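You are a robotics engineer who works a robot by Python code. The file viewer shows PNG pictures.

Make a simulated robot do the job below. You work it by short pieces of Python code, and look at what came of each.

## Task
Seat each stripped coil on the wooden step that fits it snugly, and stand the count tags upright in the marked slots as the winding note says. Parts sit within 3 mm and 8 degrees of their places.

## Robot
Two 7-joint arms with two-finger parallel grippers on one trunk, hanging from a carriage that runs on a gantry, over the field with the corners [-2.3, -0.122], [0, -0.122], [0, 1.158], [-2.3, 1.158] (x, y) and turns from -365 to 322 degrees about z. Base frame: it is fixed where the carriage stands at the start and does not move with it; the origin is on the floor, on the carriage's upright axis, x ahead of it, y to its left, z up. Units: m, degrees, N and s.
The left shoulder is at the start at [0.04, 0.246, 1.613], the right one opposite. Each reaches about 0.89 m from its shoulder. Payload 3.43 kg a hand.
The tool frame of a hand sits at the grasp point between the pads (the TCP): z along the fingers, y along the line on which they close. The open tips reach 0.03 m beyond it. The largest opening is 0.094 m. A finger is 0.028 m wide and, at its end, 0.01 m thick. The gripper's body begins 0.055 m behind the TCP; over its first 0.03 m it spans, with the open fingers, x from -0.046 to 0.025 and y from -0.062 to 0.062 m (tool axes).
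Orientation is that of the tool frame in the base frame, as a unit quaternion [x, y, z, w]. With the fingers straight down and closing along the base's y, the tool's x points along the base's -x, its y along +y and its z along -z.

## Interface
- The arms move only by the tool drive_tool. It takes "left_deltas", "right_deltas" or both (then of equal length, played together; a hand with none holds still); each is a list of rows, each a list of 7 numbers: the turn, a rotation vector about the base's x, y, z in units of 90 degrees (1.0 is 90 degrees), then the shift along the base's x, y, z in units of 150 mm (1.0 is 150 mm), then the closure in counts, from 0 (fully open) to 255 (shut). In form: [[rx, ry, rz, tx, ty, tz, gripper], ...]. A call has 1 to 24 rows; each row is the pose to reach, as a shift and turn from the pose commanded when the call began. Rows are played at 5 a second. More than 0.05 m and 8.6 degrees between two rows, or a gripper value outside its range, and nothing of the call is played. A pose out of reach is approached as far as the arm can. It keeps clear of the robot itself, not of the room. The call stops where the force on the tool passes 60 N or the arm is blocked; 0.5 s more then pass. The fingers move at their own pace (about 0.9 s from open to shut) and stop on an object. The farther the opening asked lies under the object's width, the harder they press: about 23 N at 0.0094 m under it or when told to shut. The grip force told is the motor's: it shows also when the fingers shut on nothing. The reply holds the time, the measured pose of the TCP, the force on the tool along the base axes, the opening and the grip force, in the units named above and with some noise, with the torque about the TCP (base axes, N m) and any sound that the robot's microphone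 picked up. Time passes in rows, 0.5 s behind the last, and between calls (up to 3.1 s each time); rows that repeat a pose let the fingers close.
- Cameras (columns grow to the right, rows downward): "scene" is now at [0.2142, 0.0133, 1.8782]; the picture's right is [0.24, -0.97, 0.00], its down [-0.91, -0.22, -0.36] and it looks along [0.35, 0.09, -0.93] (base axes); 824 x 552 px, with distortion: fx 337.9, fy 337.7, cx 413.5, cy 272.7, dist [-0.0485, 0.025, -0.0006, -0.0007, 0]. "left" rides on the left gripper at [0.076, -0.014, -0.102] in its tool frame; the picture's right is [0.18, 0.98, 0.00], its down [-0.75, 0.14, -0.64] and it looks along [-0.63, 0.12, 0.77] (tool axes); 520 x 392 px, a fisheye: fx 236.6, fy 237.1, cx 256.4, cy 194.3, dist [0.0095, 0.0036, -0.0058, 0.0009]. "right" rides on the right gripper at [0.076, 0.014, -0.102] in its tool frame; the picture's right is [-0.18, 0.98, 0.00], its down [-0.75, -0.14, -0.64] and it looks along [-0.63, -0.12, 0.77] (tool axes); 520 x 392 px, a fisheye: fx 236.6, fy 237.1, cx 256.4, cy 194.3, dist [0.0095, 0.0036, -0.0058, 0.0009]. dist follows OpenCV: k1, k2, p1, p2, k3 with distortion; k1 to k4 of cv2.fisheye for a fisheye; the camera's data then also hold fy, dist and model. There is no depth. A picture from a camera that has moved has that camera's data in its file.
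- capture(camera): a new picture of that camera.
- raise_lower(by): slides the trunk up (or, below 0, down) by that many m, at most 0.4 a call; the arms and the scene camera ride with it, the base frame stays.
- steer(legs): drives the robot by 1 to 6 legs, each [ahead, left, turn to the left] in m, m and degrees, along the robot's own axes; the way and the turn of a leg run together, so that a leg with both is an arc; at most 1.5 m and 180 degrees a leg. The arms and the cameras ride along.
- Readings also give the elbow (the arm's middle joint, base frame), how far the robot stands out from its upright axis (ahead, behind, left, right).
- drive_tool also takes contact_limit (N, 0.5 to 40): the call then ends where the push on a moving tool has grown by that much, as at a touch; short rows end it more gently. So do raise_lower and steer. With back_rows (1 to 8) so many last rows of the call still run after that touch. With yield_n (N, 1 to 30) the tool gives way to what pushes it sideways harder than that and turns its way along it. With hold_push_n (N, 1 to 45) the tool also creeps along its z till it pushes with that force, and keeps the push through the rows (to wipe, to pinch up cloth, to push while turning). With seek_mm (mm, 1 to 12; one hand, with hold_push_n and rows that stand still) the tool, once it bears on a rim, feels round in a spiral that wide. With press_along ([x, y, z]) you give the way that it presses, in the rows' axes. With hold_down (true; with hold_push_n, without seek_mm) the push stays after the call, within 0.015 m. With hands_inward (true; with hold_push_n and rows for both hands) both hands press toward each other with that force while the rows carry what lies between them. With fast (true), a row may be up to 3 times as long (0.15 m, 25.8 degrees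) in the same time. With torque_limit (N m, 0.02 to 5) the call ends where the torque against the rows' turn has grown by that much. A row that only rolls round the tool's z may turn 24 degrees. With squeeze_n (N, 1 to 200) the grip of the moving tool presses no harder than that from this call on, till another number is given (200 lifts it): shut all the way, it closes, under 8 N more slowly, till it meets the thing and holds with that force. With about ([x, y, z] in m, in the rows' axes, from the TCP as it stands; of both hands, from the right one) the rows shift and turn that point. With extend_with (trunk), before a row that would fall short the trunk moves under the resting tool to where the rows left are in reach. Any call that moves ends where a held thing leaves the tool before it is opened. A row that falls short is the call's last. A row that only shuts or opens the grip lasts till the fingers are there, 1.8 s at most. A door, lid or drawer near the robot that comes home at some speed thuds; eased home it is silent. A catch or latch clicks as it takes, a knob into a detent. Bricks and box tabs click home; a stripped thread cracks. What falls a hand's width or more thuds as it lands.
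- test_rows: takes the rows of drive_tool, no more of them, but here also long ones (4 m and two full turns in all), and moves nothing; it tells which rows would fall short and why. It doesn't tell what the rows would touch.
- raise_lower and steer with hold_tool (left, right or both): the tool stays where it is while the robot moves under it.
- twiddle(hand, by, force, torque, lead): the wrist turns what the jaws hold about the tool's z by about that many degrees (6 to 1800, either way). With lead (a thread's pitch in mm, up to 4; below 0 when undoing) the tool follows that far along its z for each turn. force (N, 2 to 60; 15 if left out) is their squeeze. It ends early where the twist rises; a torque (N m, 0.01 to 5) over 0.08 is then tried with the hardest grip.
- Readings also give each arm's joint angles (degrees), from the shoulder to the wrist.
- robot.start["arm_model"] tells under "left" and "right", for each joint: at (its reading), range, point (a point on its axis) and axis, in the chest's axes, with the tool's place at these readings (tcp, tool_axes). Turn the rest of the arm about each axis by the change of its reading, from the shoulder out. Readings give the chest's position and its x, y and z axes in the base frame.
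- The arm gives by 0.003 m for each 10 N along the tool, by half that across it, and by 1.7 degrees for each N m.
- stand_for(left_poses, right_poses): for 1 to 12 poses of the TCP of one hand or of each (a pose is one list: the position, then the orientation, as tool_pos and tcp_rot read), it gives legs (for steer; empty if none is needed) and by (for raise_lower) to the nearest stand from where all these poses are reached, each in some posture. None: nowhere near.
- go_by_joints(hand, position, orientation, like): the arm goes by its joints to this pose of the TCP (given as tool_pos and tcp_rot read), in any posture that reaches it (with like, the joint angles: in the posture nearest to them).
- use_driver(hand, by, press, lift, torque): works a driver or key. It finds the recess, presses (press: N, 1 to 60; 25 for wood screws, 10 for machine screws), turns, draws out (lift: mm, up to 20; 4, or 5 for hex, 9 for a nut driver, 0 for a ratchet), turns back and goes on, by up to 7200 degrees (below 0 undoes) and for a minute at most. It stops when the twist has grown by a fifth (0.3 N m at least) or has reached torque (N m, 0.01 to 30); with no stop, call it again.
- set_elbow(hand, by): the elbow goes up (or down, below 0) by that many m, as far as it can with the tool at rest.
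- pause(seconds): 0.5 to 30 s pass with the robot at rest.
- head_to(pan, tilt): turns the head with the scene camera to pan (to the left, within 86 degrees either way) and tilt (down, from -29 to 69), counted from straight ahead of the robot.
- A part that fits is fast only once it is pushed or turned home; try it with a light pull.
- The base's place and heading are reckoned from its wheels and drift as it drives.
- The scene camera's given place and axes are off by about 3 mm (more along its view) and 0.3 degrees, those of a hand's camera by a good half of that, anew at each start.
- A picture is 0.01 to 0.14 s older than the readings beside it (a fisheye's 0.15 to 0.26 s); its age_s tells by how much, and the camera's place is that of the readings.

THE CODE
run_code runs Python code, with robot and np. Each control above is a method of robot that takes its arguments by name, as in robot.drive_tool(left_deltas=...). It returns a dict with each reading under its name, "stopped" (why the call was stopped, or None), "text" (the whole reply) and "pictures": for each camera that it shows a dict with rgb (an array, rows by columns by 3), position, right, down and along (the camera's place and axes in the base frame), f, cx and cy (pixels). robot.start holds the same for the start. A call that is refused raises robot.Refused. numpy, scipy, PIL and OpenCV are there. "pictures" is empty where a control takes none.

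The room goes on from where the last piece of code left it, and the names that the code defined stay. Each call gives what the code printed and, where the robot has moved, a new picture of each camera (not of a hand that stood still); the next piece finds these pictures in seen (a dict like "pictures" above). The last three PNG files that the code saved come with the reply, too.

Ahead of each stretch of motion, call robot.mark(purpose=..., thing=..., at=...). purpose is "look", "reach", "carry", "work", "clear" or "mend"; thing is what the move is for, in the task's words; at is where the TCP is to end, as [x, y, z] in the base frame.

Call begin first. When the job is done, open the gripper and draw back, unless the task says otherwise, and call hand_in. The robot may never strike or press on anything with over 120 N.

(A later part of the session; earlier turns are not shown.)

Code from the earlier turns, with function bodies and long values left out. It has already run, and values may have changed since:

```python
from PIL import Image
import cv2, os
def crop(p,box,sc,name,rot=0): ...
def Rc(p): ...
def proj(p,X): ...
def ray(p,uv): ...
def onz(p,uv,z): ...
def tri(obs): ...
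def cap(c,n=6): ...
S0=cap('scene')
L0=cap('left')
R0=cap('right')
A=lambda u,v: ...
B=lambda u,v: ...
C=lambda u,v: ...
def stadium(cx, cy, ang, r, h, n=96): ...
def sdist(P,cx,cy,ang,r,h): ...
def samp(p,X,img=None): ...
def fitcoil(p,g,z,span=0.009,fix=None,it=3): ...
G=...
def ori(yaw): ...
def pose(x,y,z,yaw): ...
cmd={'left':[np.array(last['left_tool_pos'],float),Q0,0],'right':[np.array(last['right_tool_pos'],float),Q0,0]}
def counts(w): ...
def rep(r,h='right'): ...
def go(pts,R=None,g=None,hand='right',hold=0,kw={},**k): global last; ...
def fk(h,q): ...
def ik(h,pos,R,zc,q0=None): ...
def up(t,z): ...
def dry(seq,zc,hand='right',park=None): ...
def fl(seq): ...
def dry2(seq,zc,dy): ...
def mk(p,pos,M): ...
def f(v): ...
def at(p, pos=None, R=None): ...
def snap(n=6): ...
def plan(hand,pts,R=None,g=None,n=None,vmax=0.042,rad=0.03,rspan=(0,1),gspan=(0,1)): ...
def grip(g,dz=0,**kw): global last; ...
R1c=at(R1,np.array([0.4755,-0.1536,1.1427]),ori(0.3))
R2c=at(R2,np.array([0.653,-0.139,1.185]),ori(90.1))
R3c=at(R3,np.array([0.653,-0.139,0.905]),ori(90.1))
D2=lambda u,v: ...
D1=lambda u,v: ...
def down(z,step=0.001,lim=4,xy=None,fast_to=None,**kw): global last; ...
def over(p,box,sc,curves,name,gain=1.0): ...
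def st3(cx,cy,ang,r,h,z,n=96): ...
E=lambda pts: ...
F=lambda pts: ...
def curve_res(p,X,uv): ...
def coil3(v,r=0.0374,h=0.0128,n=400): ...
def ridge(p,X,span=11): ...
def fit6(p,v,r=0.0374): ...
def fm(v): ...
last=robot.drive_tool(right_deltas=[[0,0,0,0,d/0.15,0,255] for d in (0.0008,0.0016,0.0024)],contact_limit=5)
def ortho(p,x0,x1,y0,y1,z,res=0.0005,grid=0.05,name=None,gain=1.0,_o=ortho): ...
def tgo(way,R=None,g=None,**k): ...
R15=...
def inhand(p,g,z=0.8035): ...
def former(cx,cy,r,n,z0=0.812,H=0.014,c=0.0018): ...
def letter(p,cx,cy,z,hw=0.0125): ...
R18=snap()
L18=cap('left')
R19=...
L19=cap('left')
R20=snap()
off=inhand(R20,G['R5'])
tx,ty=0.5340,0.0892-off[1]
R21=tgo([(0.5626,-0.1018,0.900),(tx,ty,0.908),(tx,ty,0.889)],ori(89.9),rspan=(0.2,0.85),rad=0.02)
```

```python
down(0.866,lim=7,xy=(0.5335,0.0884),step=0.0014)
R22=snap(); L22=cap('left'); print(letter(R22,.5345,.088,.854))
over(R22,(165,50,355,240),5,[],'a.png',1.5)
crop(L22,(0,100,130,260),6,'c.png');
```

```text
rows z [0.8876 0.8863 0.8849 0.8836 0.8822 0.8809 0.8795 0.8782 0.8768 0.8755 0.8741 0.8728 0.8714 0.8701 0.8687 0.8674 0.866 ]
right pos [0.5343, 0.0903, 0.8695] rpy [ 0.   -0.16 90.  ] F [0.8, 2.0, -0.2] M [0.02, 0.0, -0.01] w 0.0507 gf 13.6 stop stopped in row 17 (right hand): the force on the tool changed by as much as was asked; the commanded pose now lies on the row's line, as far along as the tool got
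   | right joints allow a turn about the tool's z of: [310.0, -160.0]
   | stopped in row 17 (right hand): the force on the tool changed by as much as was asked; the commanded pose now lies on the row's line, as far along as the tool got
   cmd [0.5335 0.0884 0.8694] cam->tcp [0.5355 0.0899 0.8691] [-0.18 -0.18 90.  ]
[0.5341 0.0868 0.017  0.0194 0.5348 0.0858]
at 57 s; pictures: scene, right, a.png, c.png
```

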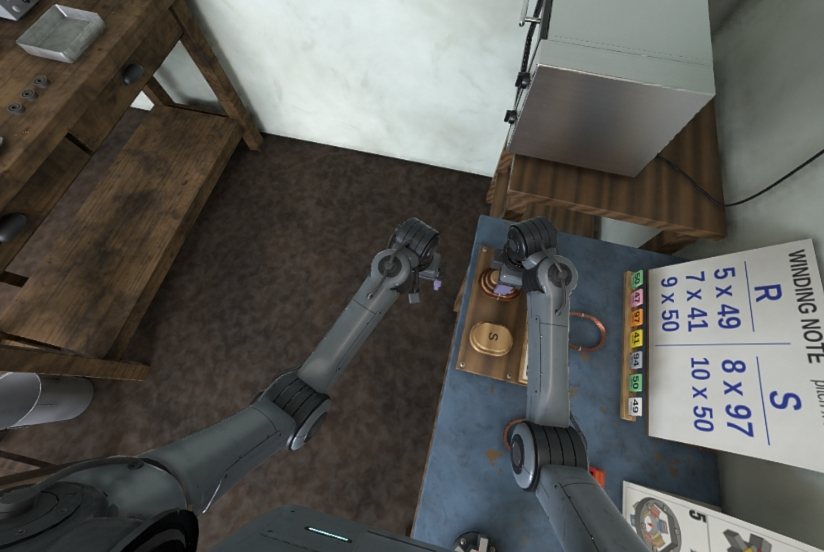

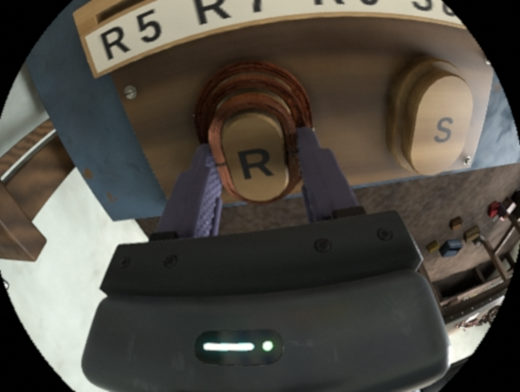

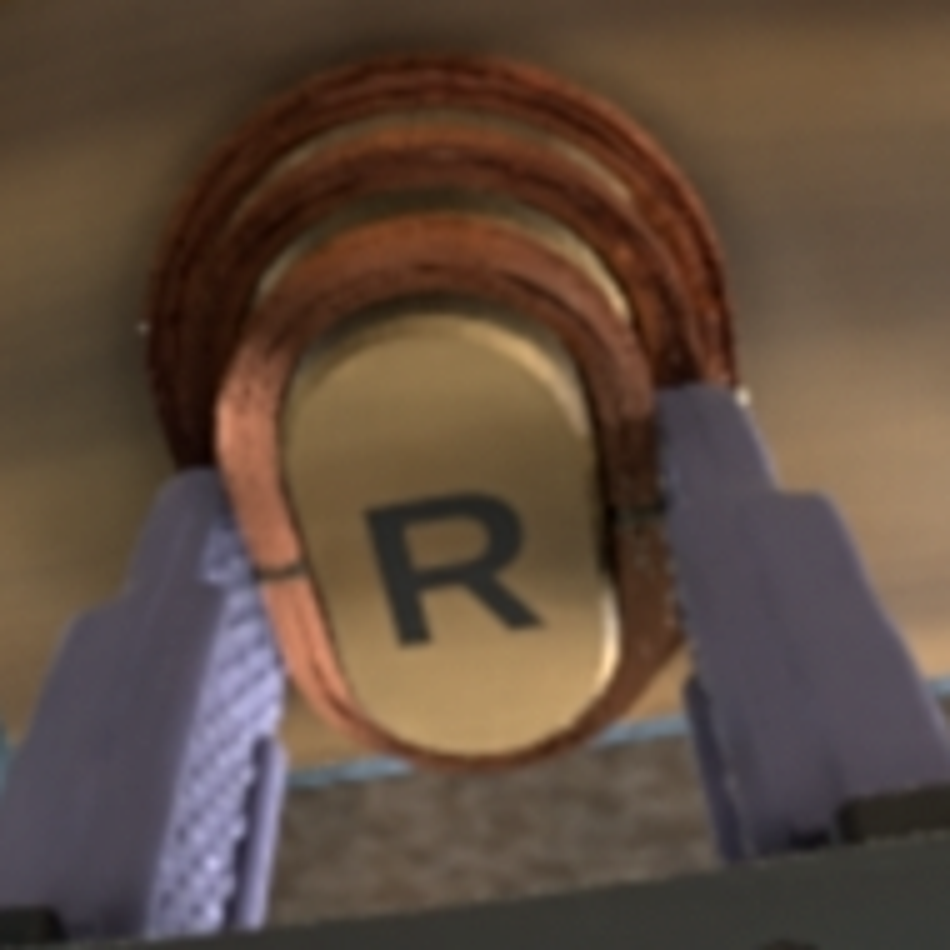

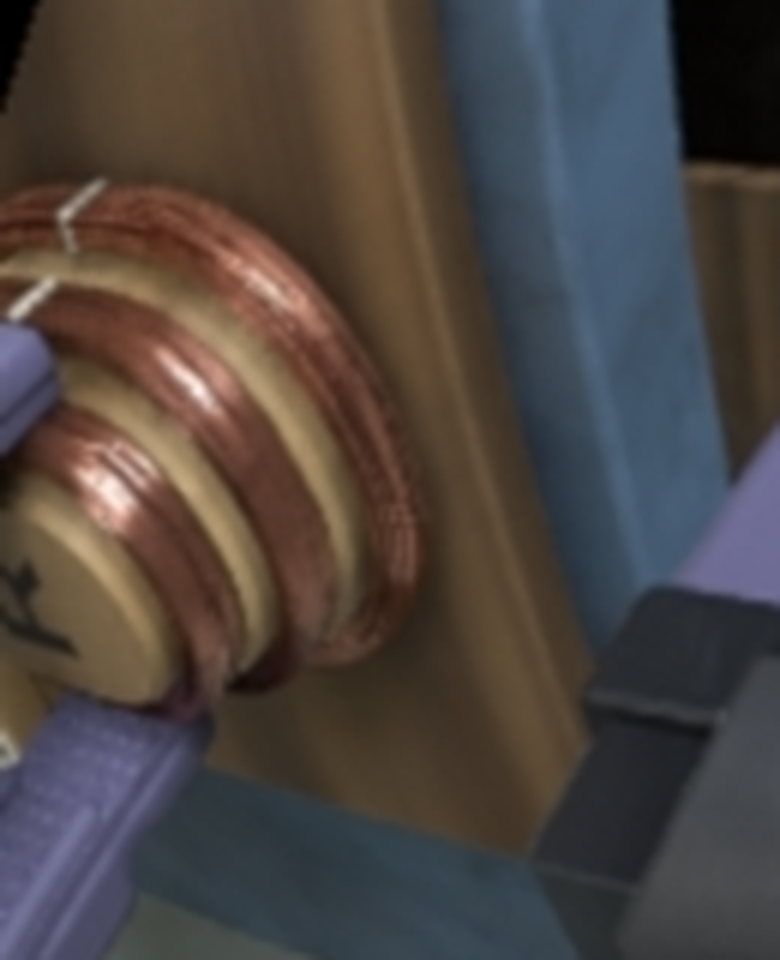

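```python
cmd['right'][0]=np.array([0.5338,0.0893,0.8694])
robot.mark(purpose='clear',thing='stripped coil for step R5',at=[0.534,0.089,0.90])
grip(counts(0.063))
robot.mark(purpose='reach',thing='stripped coil for step S10',at=[0.4657,-0.121,0.830])
R23=tgo([(0.5338,0.0893,0.900),(0.4657,-0.121,0.888),(0.4657,-0.121,0.843)],ori(90.5),0,gspan=(0.0,0.5),rad=0.02)
print(fitcoil(R23,G['S10'],0.8035))
L23=cap('left')
crop(L23,(0,100,130,260),6,'c.png')
ortho(R23,0.40,0.53,-0.19,-0.055,0.8035,res=0.00013,grid=0.01,gain=1.4,name='b.png');
```

```text
right pos [0.5337, 0.0875, 0.8709] rpy [-0.24  0.08 90.  ] F [0.4, -0.3, 0.2] M [-0.02, -0.03, 0.02] w 0.063 gf 0.0 stop None
   | left_mean force: [0.22, -0.32, 0.28]
   | right_mean force: [0.78, 1.33, -0.17]
   | right joints allow a turn about the tool's z of: [310.0, -160.0]
right pos [0.4637, -0.121, 0.843] rpy [-0.16 -0.16 90.49] F [-0.5, 0.6, 0.1] M [-0.02, -0.02, -0.01] w 0.0938 gf 0.1 stop None
   | right joints allow a turn about the tool's z of: [330.0, -120.0]
   q [9.7, -2.7, 22.8, 91.2, -33.7, -100.9, -79.1] chest z 1.333
   cmd [ 0.4657 -0.121   0.843 ] cam->tcp [ 0.4659 -0.1221  0.8424] [-0.21 -0.15 90.47]
(array([ 0.4658, -0.1194,  0.5278,  0.0406,  0.0128]), 83, 0.0084, 0.00021)
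at 61 s; pictures: scene, right, c.png, b.png
```

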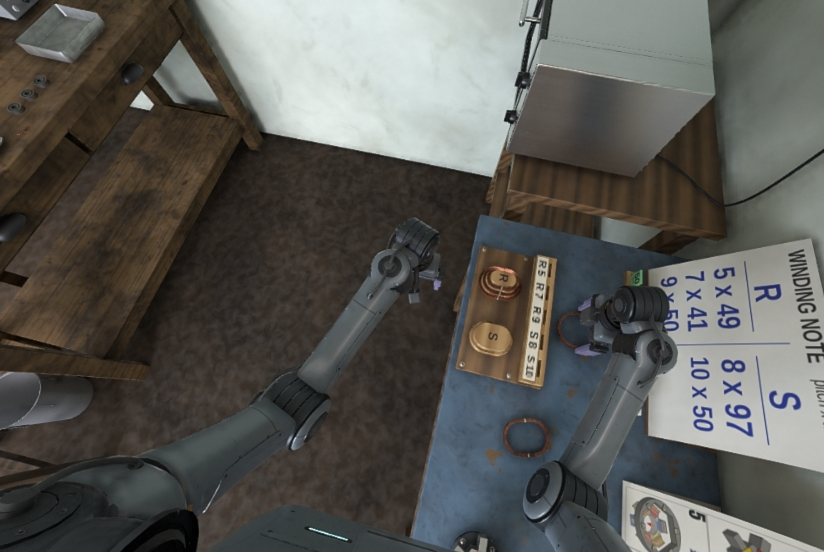

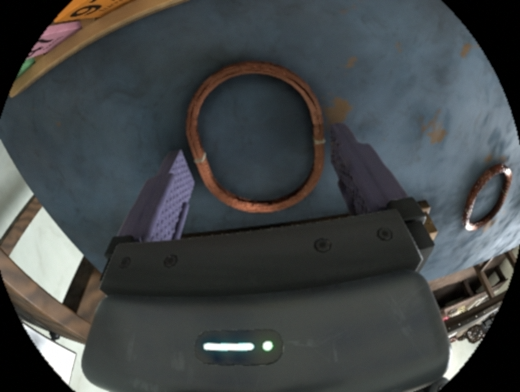

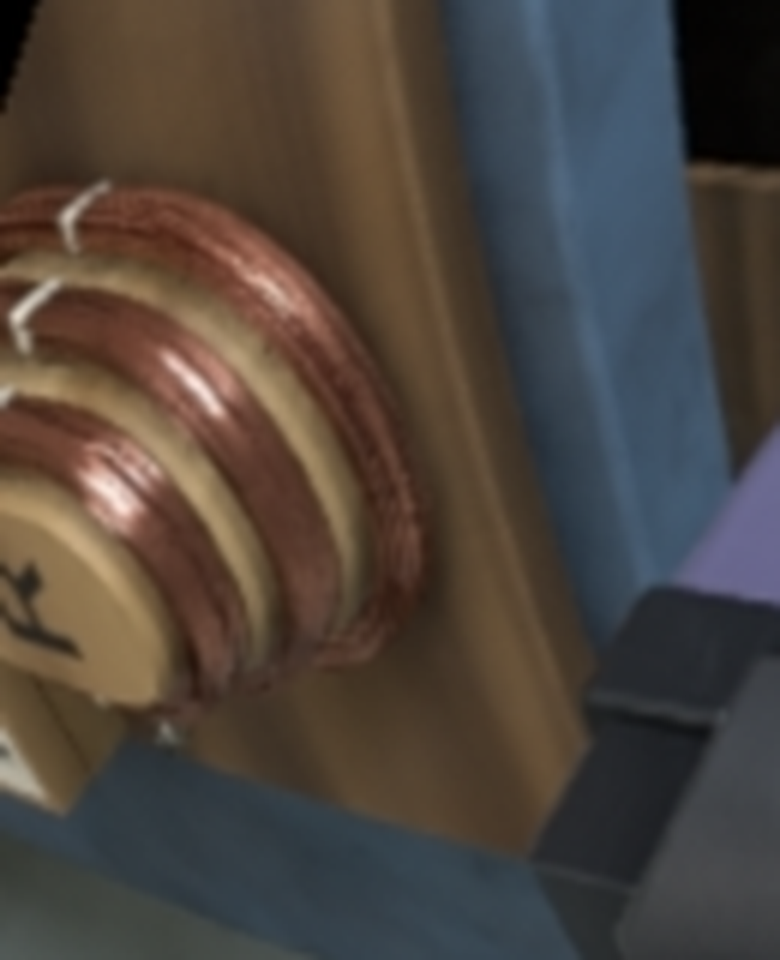

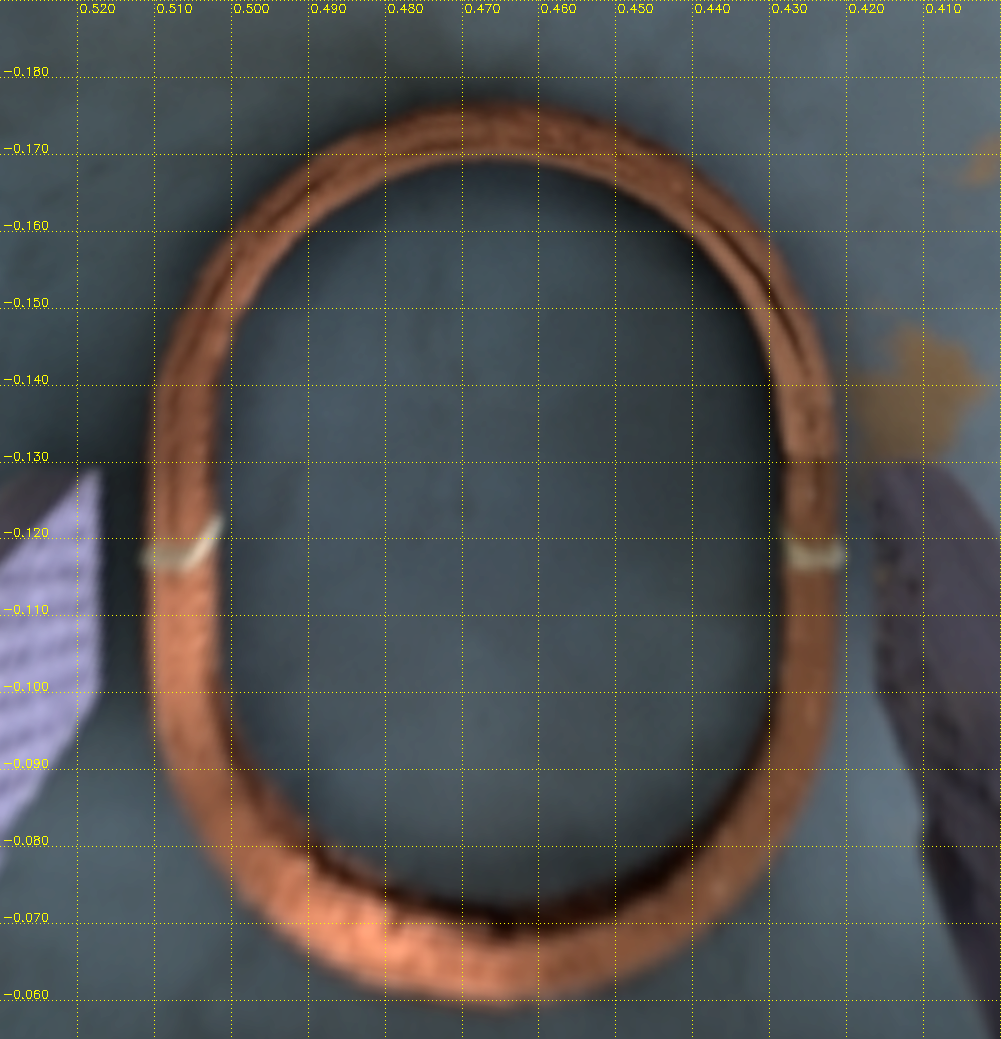

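```python
down(0.8307,lim=5,xy=(0.4653,-0.1198),step=0.0025)
assert not last['stopped'] or last['right_tool_pos'][2]<0.8325
grip(255,squeeze_n=16)
R24=snap(); off=inhand(R24,G['S10'])
assert 0.086<last['right_width']<0.092
robot.mark(purpose='carry',thing='stripped coil for step S10',at=[0.396,0.089,0.842])
tx,ty=0.3962,0.0892-off[1]
R25=tgo([(0.4653,-0.1198,0.888),(tx,ty,0.893),(tx,ty,0.861)],ori(89.9),rad=0.018)
print(fit6(R25,[tx,ty,0.861-.026,0,0,0],r=0.041))
for z in (.838,.840,.842): print(letter(R25,.397,.088,z),letter(R25,.5345,.088,z+.014))
over(R25,(170,55,350,235),6,former(.397,.0892,.0363,2),'a.png',1.3)
ortho(R25,0.345,0.45,0.025,0.15,0.840,res=0.00013,grid=0.01,gain=1.3,name='b.png');
```

```text
right pos [0.467, -0.1211, 0.8325] rpy [-0.16 -0.16 90.49] F [-0.6, -0.3, 0.2] M [-0.03, -0.05, -0.01] w 0.0938 gf 0.2 stop None
   | right joints allow a turn about the tool's z of: [330.0, -130.0]
right pos [0.4648, -0.121, 0.8312] rpy [-0.16 -0.16 90.49] F [0.6, 0.2, 0.3] M [0.02, 0.0, 0.03] w 0.0892 gf 14.2 stop None
   | left_mean force: [-0.06, 0.05, 0.27]
   | right_mean force: [-0.09, -0.12, -0.07]
   | right joints allow a turn about the tool's z of: [330.0, -130.0]
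   cmd [ 0.4653 -0.1198  0.8307] cam->tcp [ 0.4671 -0.1221  0.8294] [-0.07 -0.02 90.51]
   coil (array([ 0.466 , -0.1181,  0.9646,  0.0408,  0.0132]), 64, 0.0079, 0.00014)
   offset [0.0007 0.0017 0.    ] yaw 0.4645723867715361
right pos [0.3961, 0.0865, 0.8619] rpy [-0.16  0.16 90.  ] F [0.8, -0.3, -1.0] M [-0.01, 0.0, -0.01] w 0.0892 gf 13.7 stop None
   | right joints allow a turn about the tool's z of: [40.0, -30.0]
   q [-2.9, -7.0, -7.3, 105.4, -29.9, -105.1, -53.6] chest z 1.3333
   cmd [0.3962 0.0875 0.861 ] cam->tcp [0.3983 0.0865 0.8597] [-0.21  0.25 89.97]
(array([ 0.3963,  0.0887,  0.8333,  0.3751, -1.0206,  0.2727]), 76, np.float64(0.43))
[0.395  0.09   0.0168 0.0204 0.395  0.09  ] [0.5326 0.0896 0.017  0.0196 0.5332 0.0885]
[0.3948 0.0888 0.0166 0.02   0.3948 0.0888] [0.5298 0.0882 0.0168 0.0193 0.5304 0.0872]
[0.3946 0.0875 0.0163 0.0198 0.3946 0.0875] [0.527  0.0868 0.0165 0.0189 0.5276 0.0858]
at 67 s; pictures: scene, right, a.png, b.png
```

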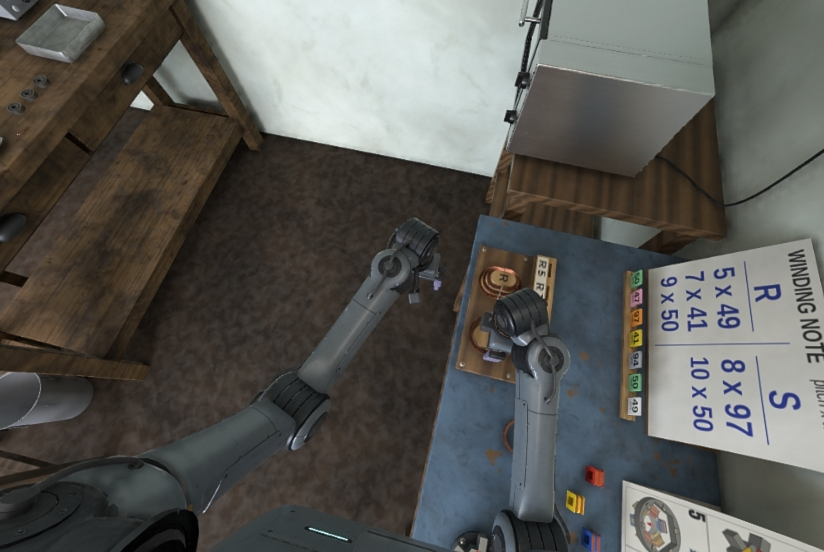

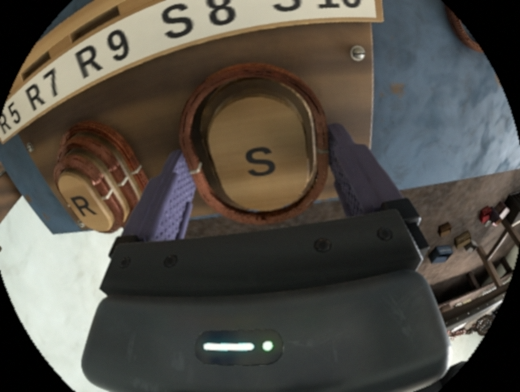

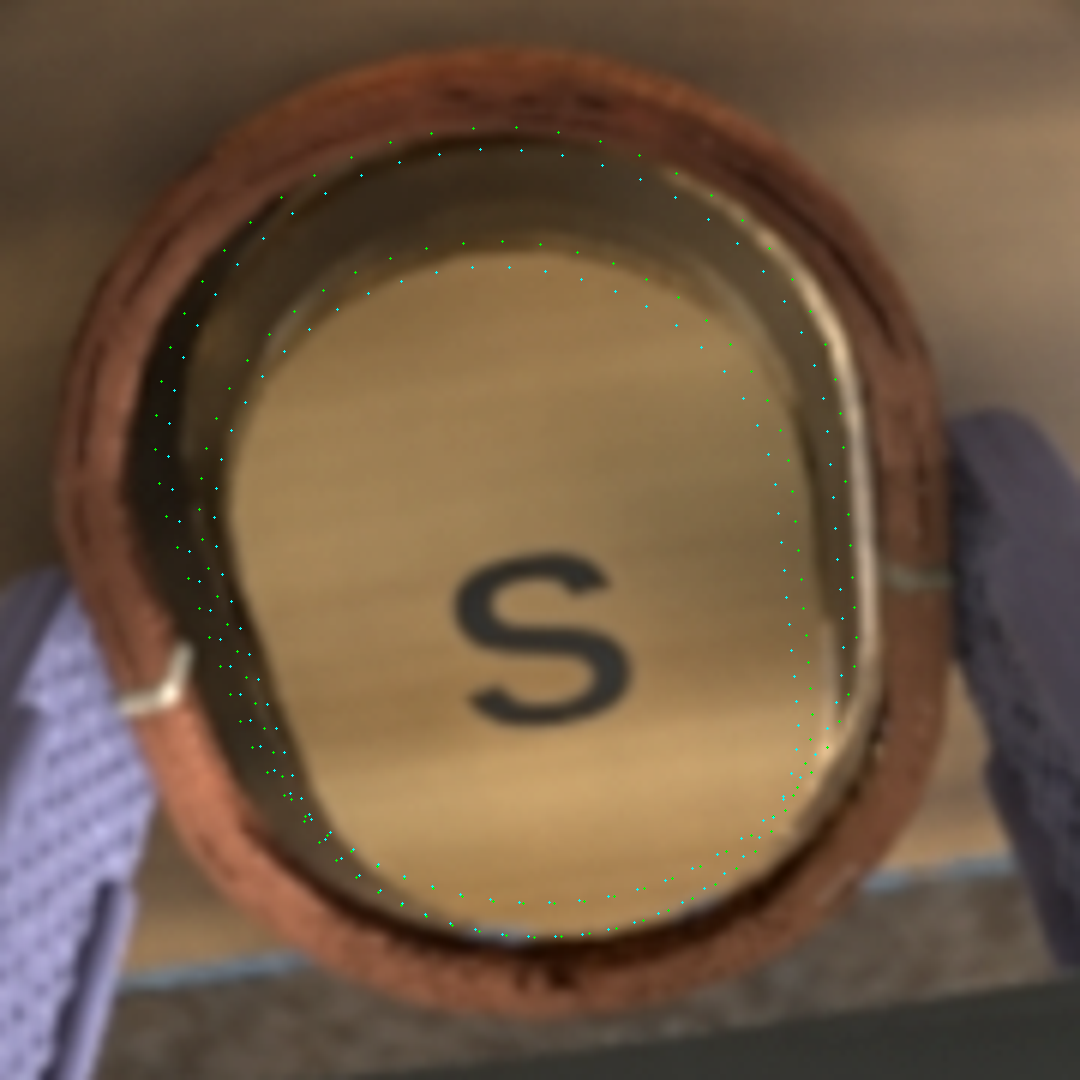

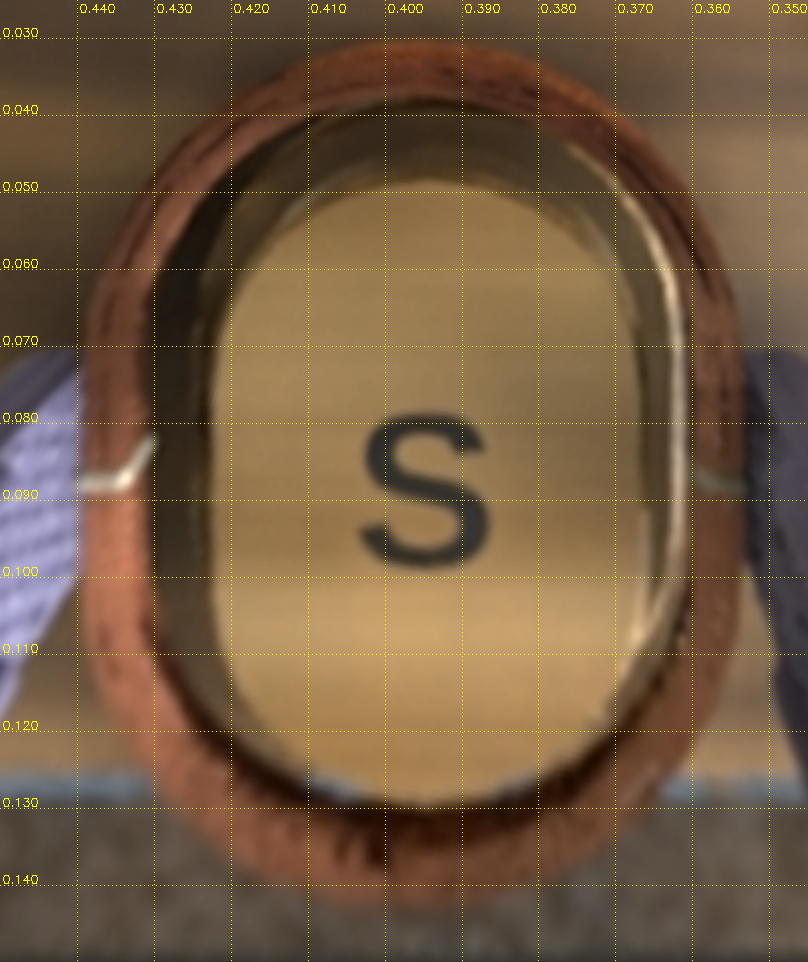

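```python
down(0.838,lim=7,xy=(0.3943,0.0882),step=0.0013)
R26=snap(); print(letter(R26,.396,.088,.84)); print(fit6(R26,[.395,.089,cmd['right'][0][2]-.026,0,0,0],r=0.041))
over(R26,(165,50,355,240),5,[],'a.png',1.3);
```

```text
rows z [0.8597 0.8584 0.8572 0.8559 0.8546 0.8533 0.8521 0.8508 0.8495 0.8482 0.8469 0.8457 0.8444 0.8431 0.8418 0.8406 0.8393 0.838 ]
right pos [0.3958, 0.0873, 0.8435] rpy [-0.08 -0.08 89.84] F [-0.6, 2.3, 1.1] M [-0.06, 0.02, 0.0] w 0.0892 gf 14.0 stop stopped in row 18 (right hand): the force on the tool changed by as much as was asked; the commanded pose now lies on the row's line, as far along as the tool got
   | right joints allow a turn about the tool's z of: [290.0, -50.0]
   | stopped in row 18 (right hand): the force on the tool changed by as much as was asked; the commanded pose now lies on the row's line, as far along as the tool got
   cmd [0.3943 0.0882 0.8432] cam->tcp [0.3952 0.0881 0.8426] [-0.19 -0.08 89.98]
[0.3949 0.0891 0.0168 0.0203 0.3949 0.0891]
(array([ 0.3945,  0.0895,  0.819 ,  6.5817, -2.7679,  1.2684]), 41, np.float64(0.44))
at 71 s; pictures: scene, right, a.png
```

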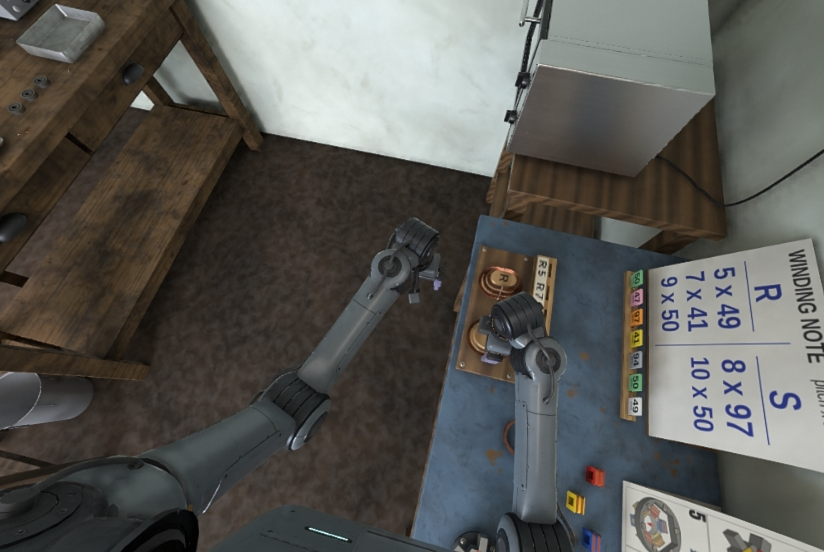

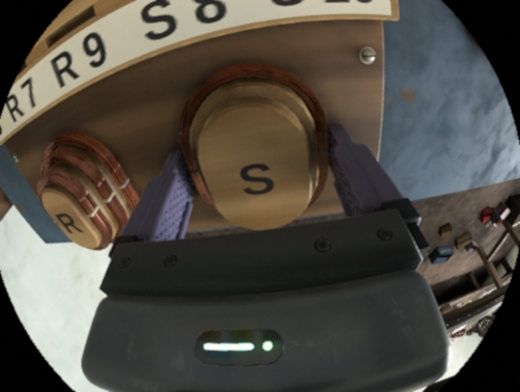

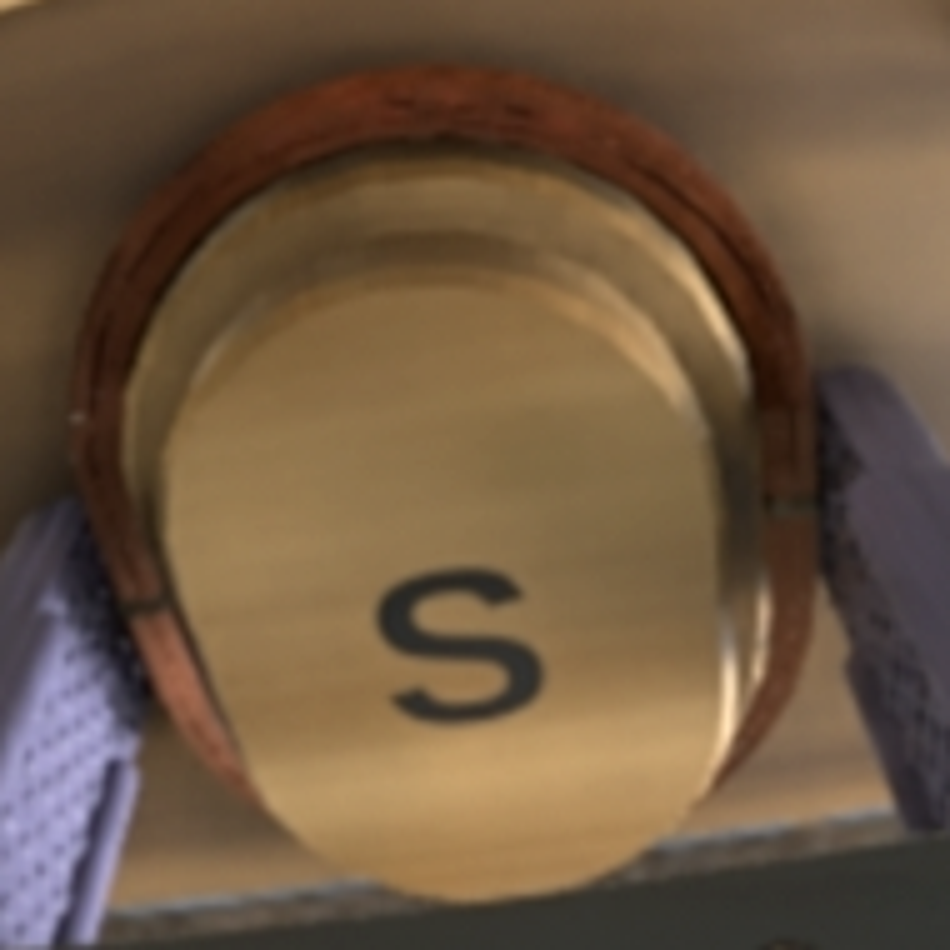

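```python
cmd['right'][0]=np.array([0.3943,0.0882,0.8428])
robot.mark(purpose='clear',thing='stripped coil for step S10',at=[0.394,0.088,0.885])
grip(0)
robot.mark(purpose='reach',thing='stripped coil for step S8',at=[0.205,-0.025,0.830])
R27=tgo([(0.3943,0.0882,0.887),(0.2045,-0.0245,0.872),(0.2045,-0.0245,0.847)],ori(104.8),counts(0.089),rspan=(0.25,0.9),gspan=(0.5,0.7),rad=0.016)
print(fitcoil(R27,G['S8'],0.8035))
```

```text
right pos [0.3963, 0.0863, 0.8431] rpy [-0.08 -0.08 89.84] F [0.4, 0.1, -0.2] M [0.0, 0.0, -0.04] w 0.0939 gf 0.0 stop None
   | left_mean force: [0.27, 0.36, 0.04]
   | right_mean force: [-0.18, 1.21, 0.24]
   | right joints allow a turn about the tool's z of: [290.0, -50.0]
right pos [0.2041, -0.0255, 0.847] rpy [ -0.09  -0.07 104.7 ] F [0.5, 0.6, 0.2] M [0.0, 0.0, -0.02] w 0.0888 gf 0.0 stop None
   | right joints allow a turn about the tool's z of: [300.0, -30.0]
   q [-39.9, -6.5, 6.5, 132.4, -22.7, -92.2, -90.8] chest z 1.3332
   cmd [ 0.2045 -0.0245  0.847 ] cam->tcp [ 0.2061 -0.0256  0.846 ] [ -0.02   0.13 104.75]
(array([ 0.2044, -0.0231, 14.7621,  0.0339,  0.0125]), 86, 0.0084, 0.00018)
at 75 s; pictures: scene, right
```

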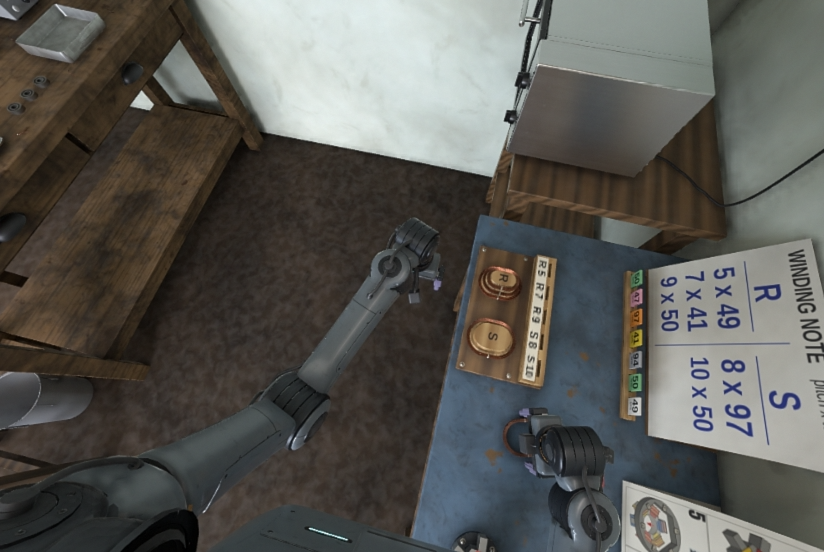

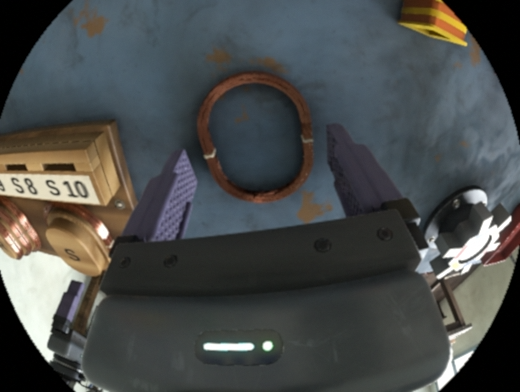

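```python
S27=cap('scene',12)
go([(0.2040,-0.0234,0.8308)],ori(104.8))
grip(255,squeeze_n=16)
R28=snap(); off=inhand(R28,G['S8'])
assert 0.071<last['right_width']<0.079
robot.mark(purpose='carry',thing='stripped coil for step S8',at=[0.395,0.089,0.856])
tx,ty=0.3945,0.0897-off[1]
R29=tgo([(0.2040,-0.0234,0.882),(tx,ty,0.892),(tx,ty,0.876)],ori(89.9),rspan=(0.2,0.85),rad=0.016)
print(fit6(R29,[tx,ty,0.876-.026,0,0,0],r=0.0338))
print(letter(R29,.396,.088,.84))
over(R29,(170,55,350,235),6,former(.395,.0892,.0363,2),'a.png',1.3);
```

```text
right pos [0.2037, -0.0255, 0.8304] rpy [ -0.09  -0.07 104.7 ] F [-0.3, -0.1, 0.2] M [-0.02, -0.02, 0.02] w 0.0888 gf 0.1 stop None
   | right joints allow a turn about the tool's z of: [310.0, -50.0]
right pos [0.2037, -0.0255, 0.8303] rpy [ -0.09  -0.07 104.7 ] F [-0.6, 0.5, -0.2] M [0.03, -0.01, -0.04] w 0.0751 gf 15.4 stop None
   | left_mean force: [-0.16, 0.14, 0.04]
   | right_mean force: [0.2, -0.03, 0.2]
   | right joints allow a turn about the tool's z of: [310.0, -50.0]
   cmd [ 0.204  -0.0234  0.8308] cam->tcp [ 0.2039 -0.0256  0.828 ] [ -0.06   0.06 104.66]
   coil (array([ 0.2041, -0.0209, 15.1885,  0.0344,  0.0125]), 60, 0.009, 0.00016)
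   offset [0.0008 0.0024 0.    ] yaw 0.38846559472622744
right pos [0.3947, 0.088, 0.8757] rpy [ 0.08 -0.08 89.84] F [0.1, 0.5, -0.3] M [0.0, 0.0, 0.01] w 0.0751 gf 14.7 stop None
   | right joints allow a turn about the tool's z of: [30.0, -50.0]
   q [-3.0, -4.7, -11.4, 108.0, -18.2, -106.8, -61.0] chest z 1.3332
   cmd [0.3945 0.0873 0.876 ] cam->tcp [0.3963 0.0875 0.8738] [-0.02  0.06 89.91]
(array([ 0.3948,  0.0884,  0.8507, -0.6166, -0.917 , -0.5026]), 58, np.float64(0.67))
[0.3951 0.0895 0.0169 0.0204 0.3951 0.0896]
at 81 s; pictures: scene, right, a.png
```

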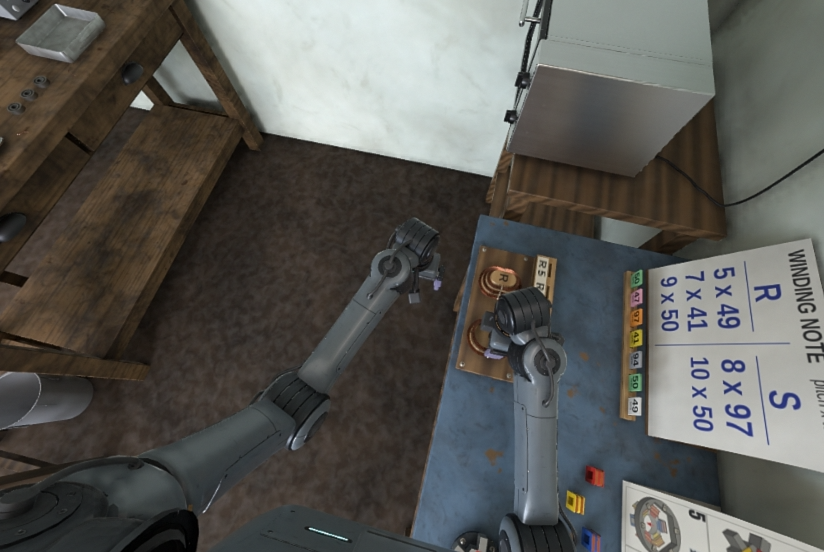

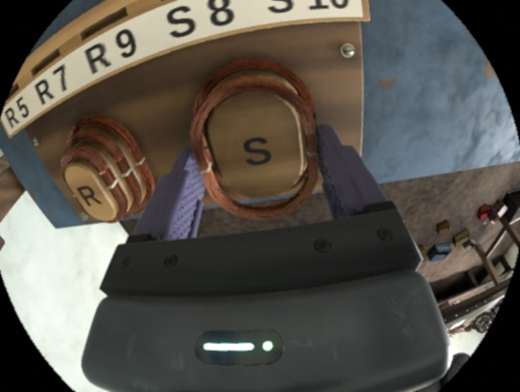

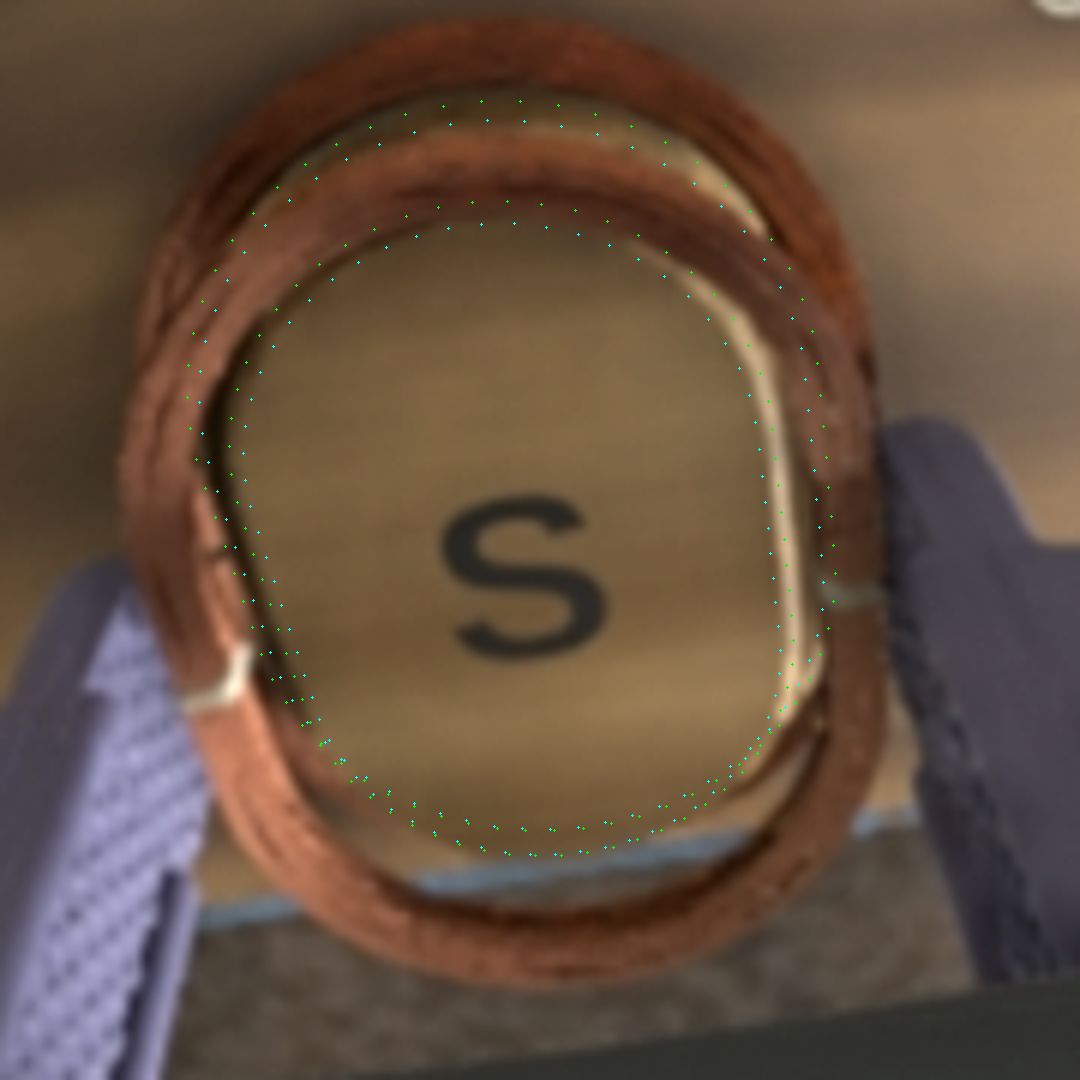

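```python
down(0.852,lim=7,xy=(0.3945,0.0887),step=0.0014)
R30=snap(); print(letter(R30,.396,.088,.84))
over(R30,(165,50,355,240),5,[],'a.png',1.3)
ortho(S27,0.28,0.68,-0.29,0.02,0.838,res=0.0003,grid=0.02,gain=1.2,name='b.png');
```

```text
rows z [0.8747 0.8733 0.872  0.8707 0.8693 0.868  0.8667 0.8653 0.864  0.8627 0.8613 0.86   0.8587 0.8573 0.856  0.8547 0.8533 0.852 ]
right pos [0.3945, 0.0877, 0.8556] rpy [ 0.    0.   89.84] F [-0.1, 0.0, 0.2] M [0.02, -0.06, -0.01] w 0.0751 gf 15.2 stop stopped in row 18 (right hand): the force on the tool changed by as much as was asked; the commanded pose now lies on the row's line, as far along as the tool got
   | right joints allow a turn about the tool's z of: [290.0, -70.0]
   | stopped in row 18 (right hand): the force on the tool changed by as much as was asked; the commanded pose now lies on the row's line, as far along as the tool got
   cmd [0.3945 0.0887 0.856 ] cam->tcp [0.3959 0.0882 0.8558] [-0.03  0.05 89.86]
[0.3946 0.0898 0.0168 0.0204 0.3946 0.0899]
at 85 s; pictures: scene, right, a.png, b.png
```

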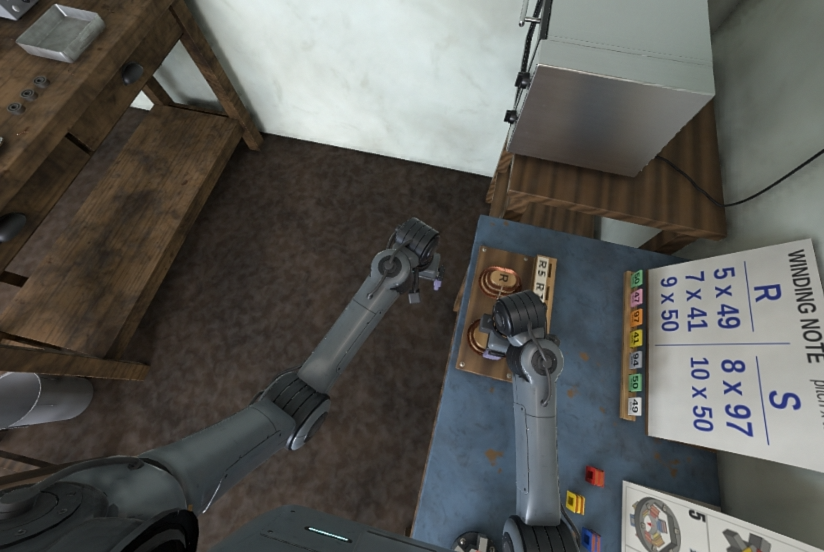

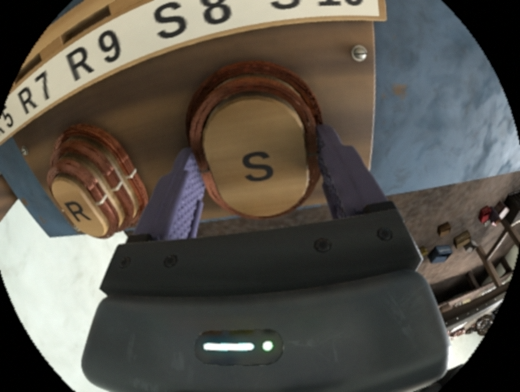

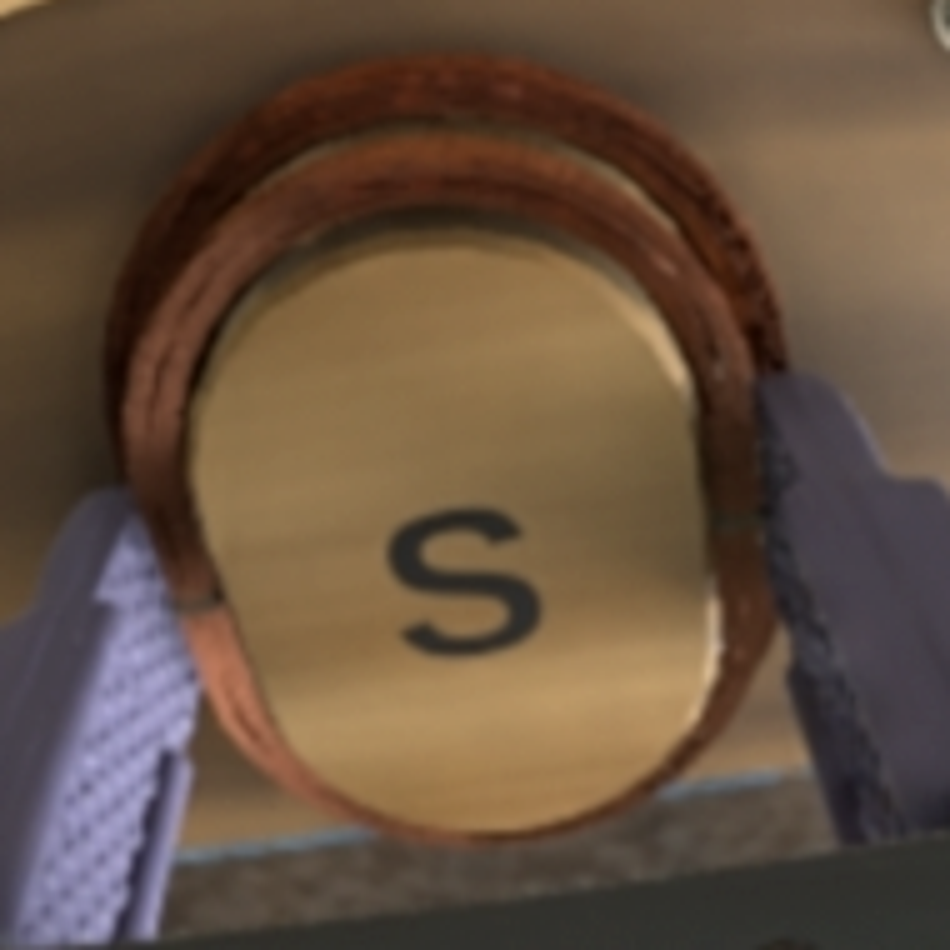

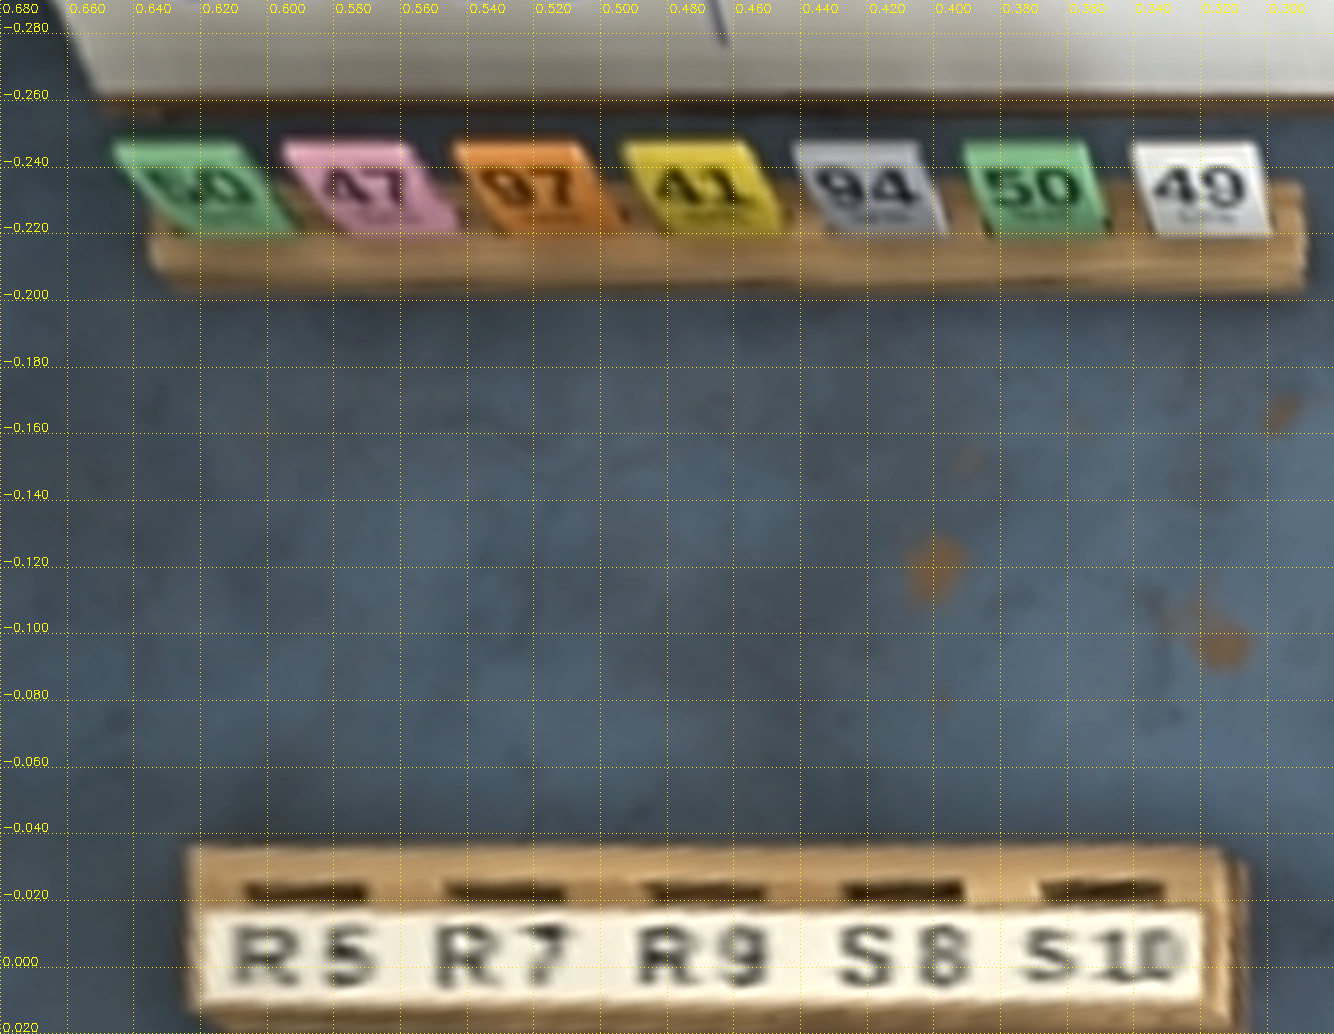

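```python
def vortho(p,x0,x1,z0,z1,y,res=0.0003,grid=0.02,gain=1.0):
    xs=np.arange(x1,x0,-res); zs=np.arange(z1,z0,-res); X,Z=np.meshgrid(xs,zs)
    uv=proj(p,np.stack([X,np.full_like(X,y),Z],-1)).astype(np.float32)
    im=np.clip(cv2.remap(p['rgb'],uv[...,0],uv[...,1],cv2.INTER_CUBIC)*float(gain),0,255).astype(np.uint8)
    if grid:
        for gx in np.arange(np.ceil(x0/grid)*grid,x1,grid):
            c=min(int(round((x1-gx)/res)),im.shape[1]-1); im[::4,c]=(255,255,0); cv2.putText(im,f'{gx:.3f}',(c+2,12),0,0.4,(255,0,0),1)
        for gz in np.arange(np.ceil(z0/.01)*.01,z1,.01):
            r=min(int(round((z1-gz)/res)),im.shape[0]-1); im[r,::4]=(255,255,0); cv2.putText(im,f'{gz:.3f}',(2,r-2),0,0.4,(255,0,0),1)
    return im
Image.fromarray(np.vstack([vortho(p,.27,.67,.79,.87,y,gain=1.2) for p,y in ((S27,-.2365),(L0,-.233),(R15,-.2345),(R1c,-.2345))])).save('a.png')
Image.fromarray(np.vstack([ortho(p,.27,.67,-.265,-.205,z,res=.0003,grid=.02,gain=1.2) for p,z in ((R2c,.852),(R1c,.852),(R0,.852),(S0,.852))])).save('b.png')
Image.fromarray(np.vstack([ortho(p,.28,.66,-.045,.0,.836,res=.0003,grid=.02,gain=1.2) for p in (R2c,R1c,R3c,R27,R29,R21,S27)])).save('c.png')
```

```text
at 85 s; pictures: a.png, b.png, c.png
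```

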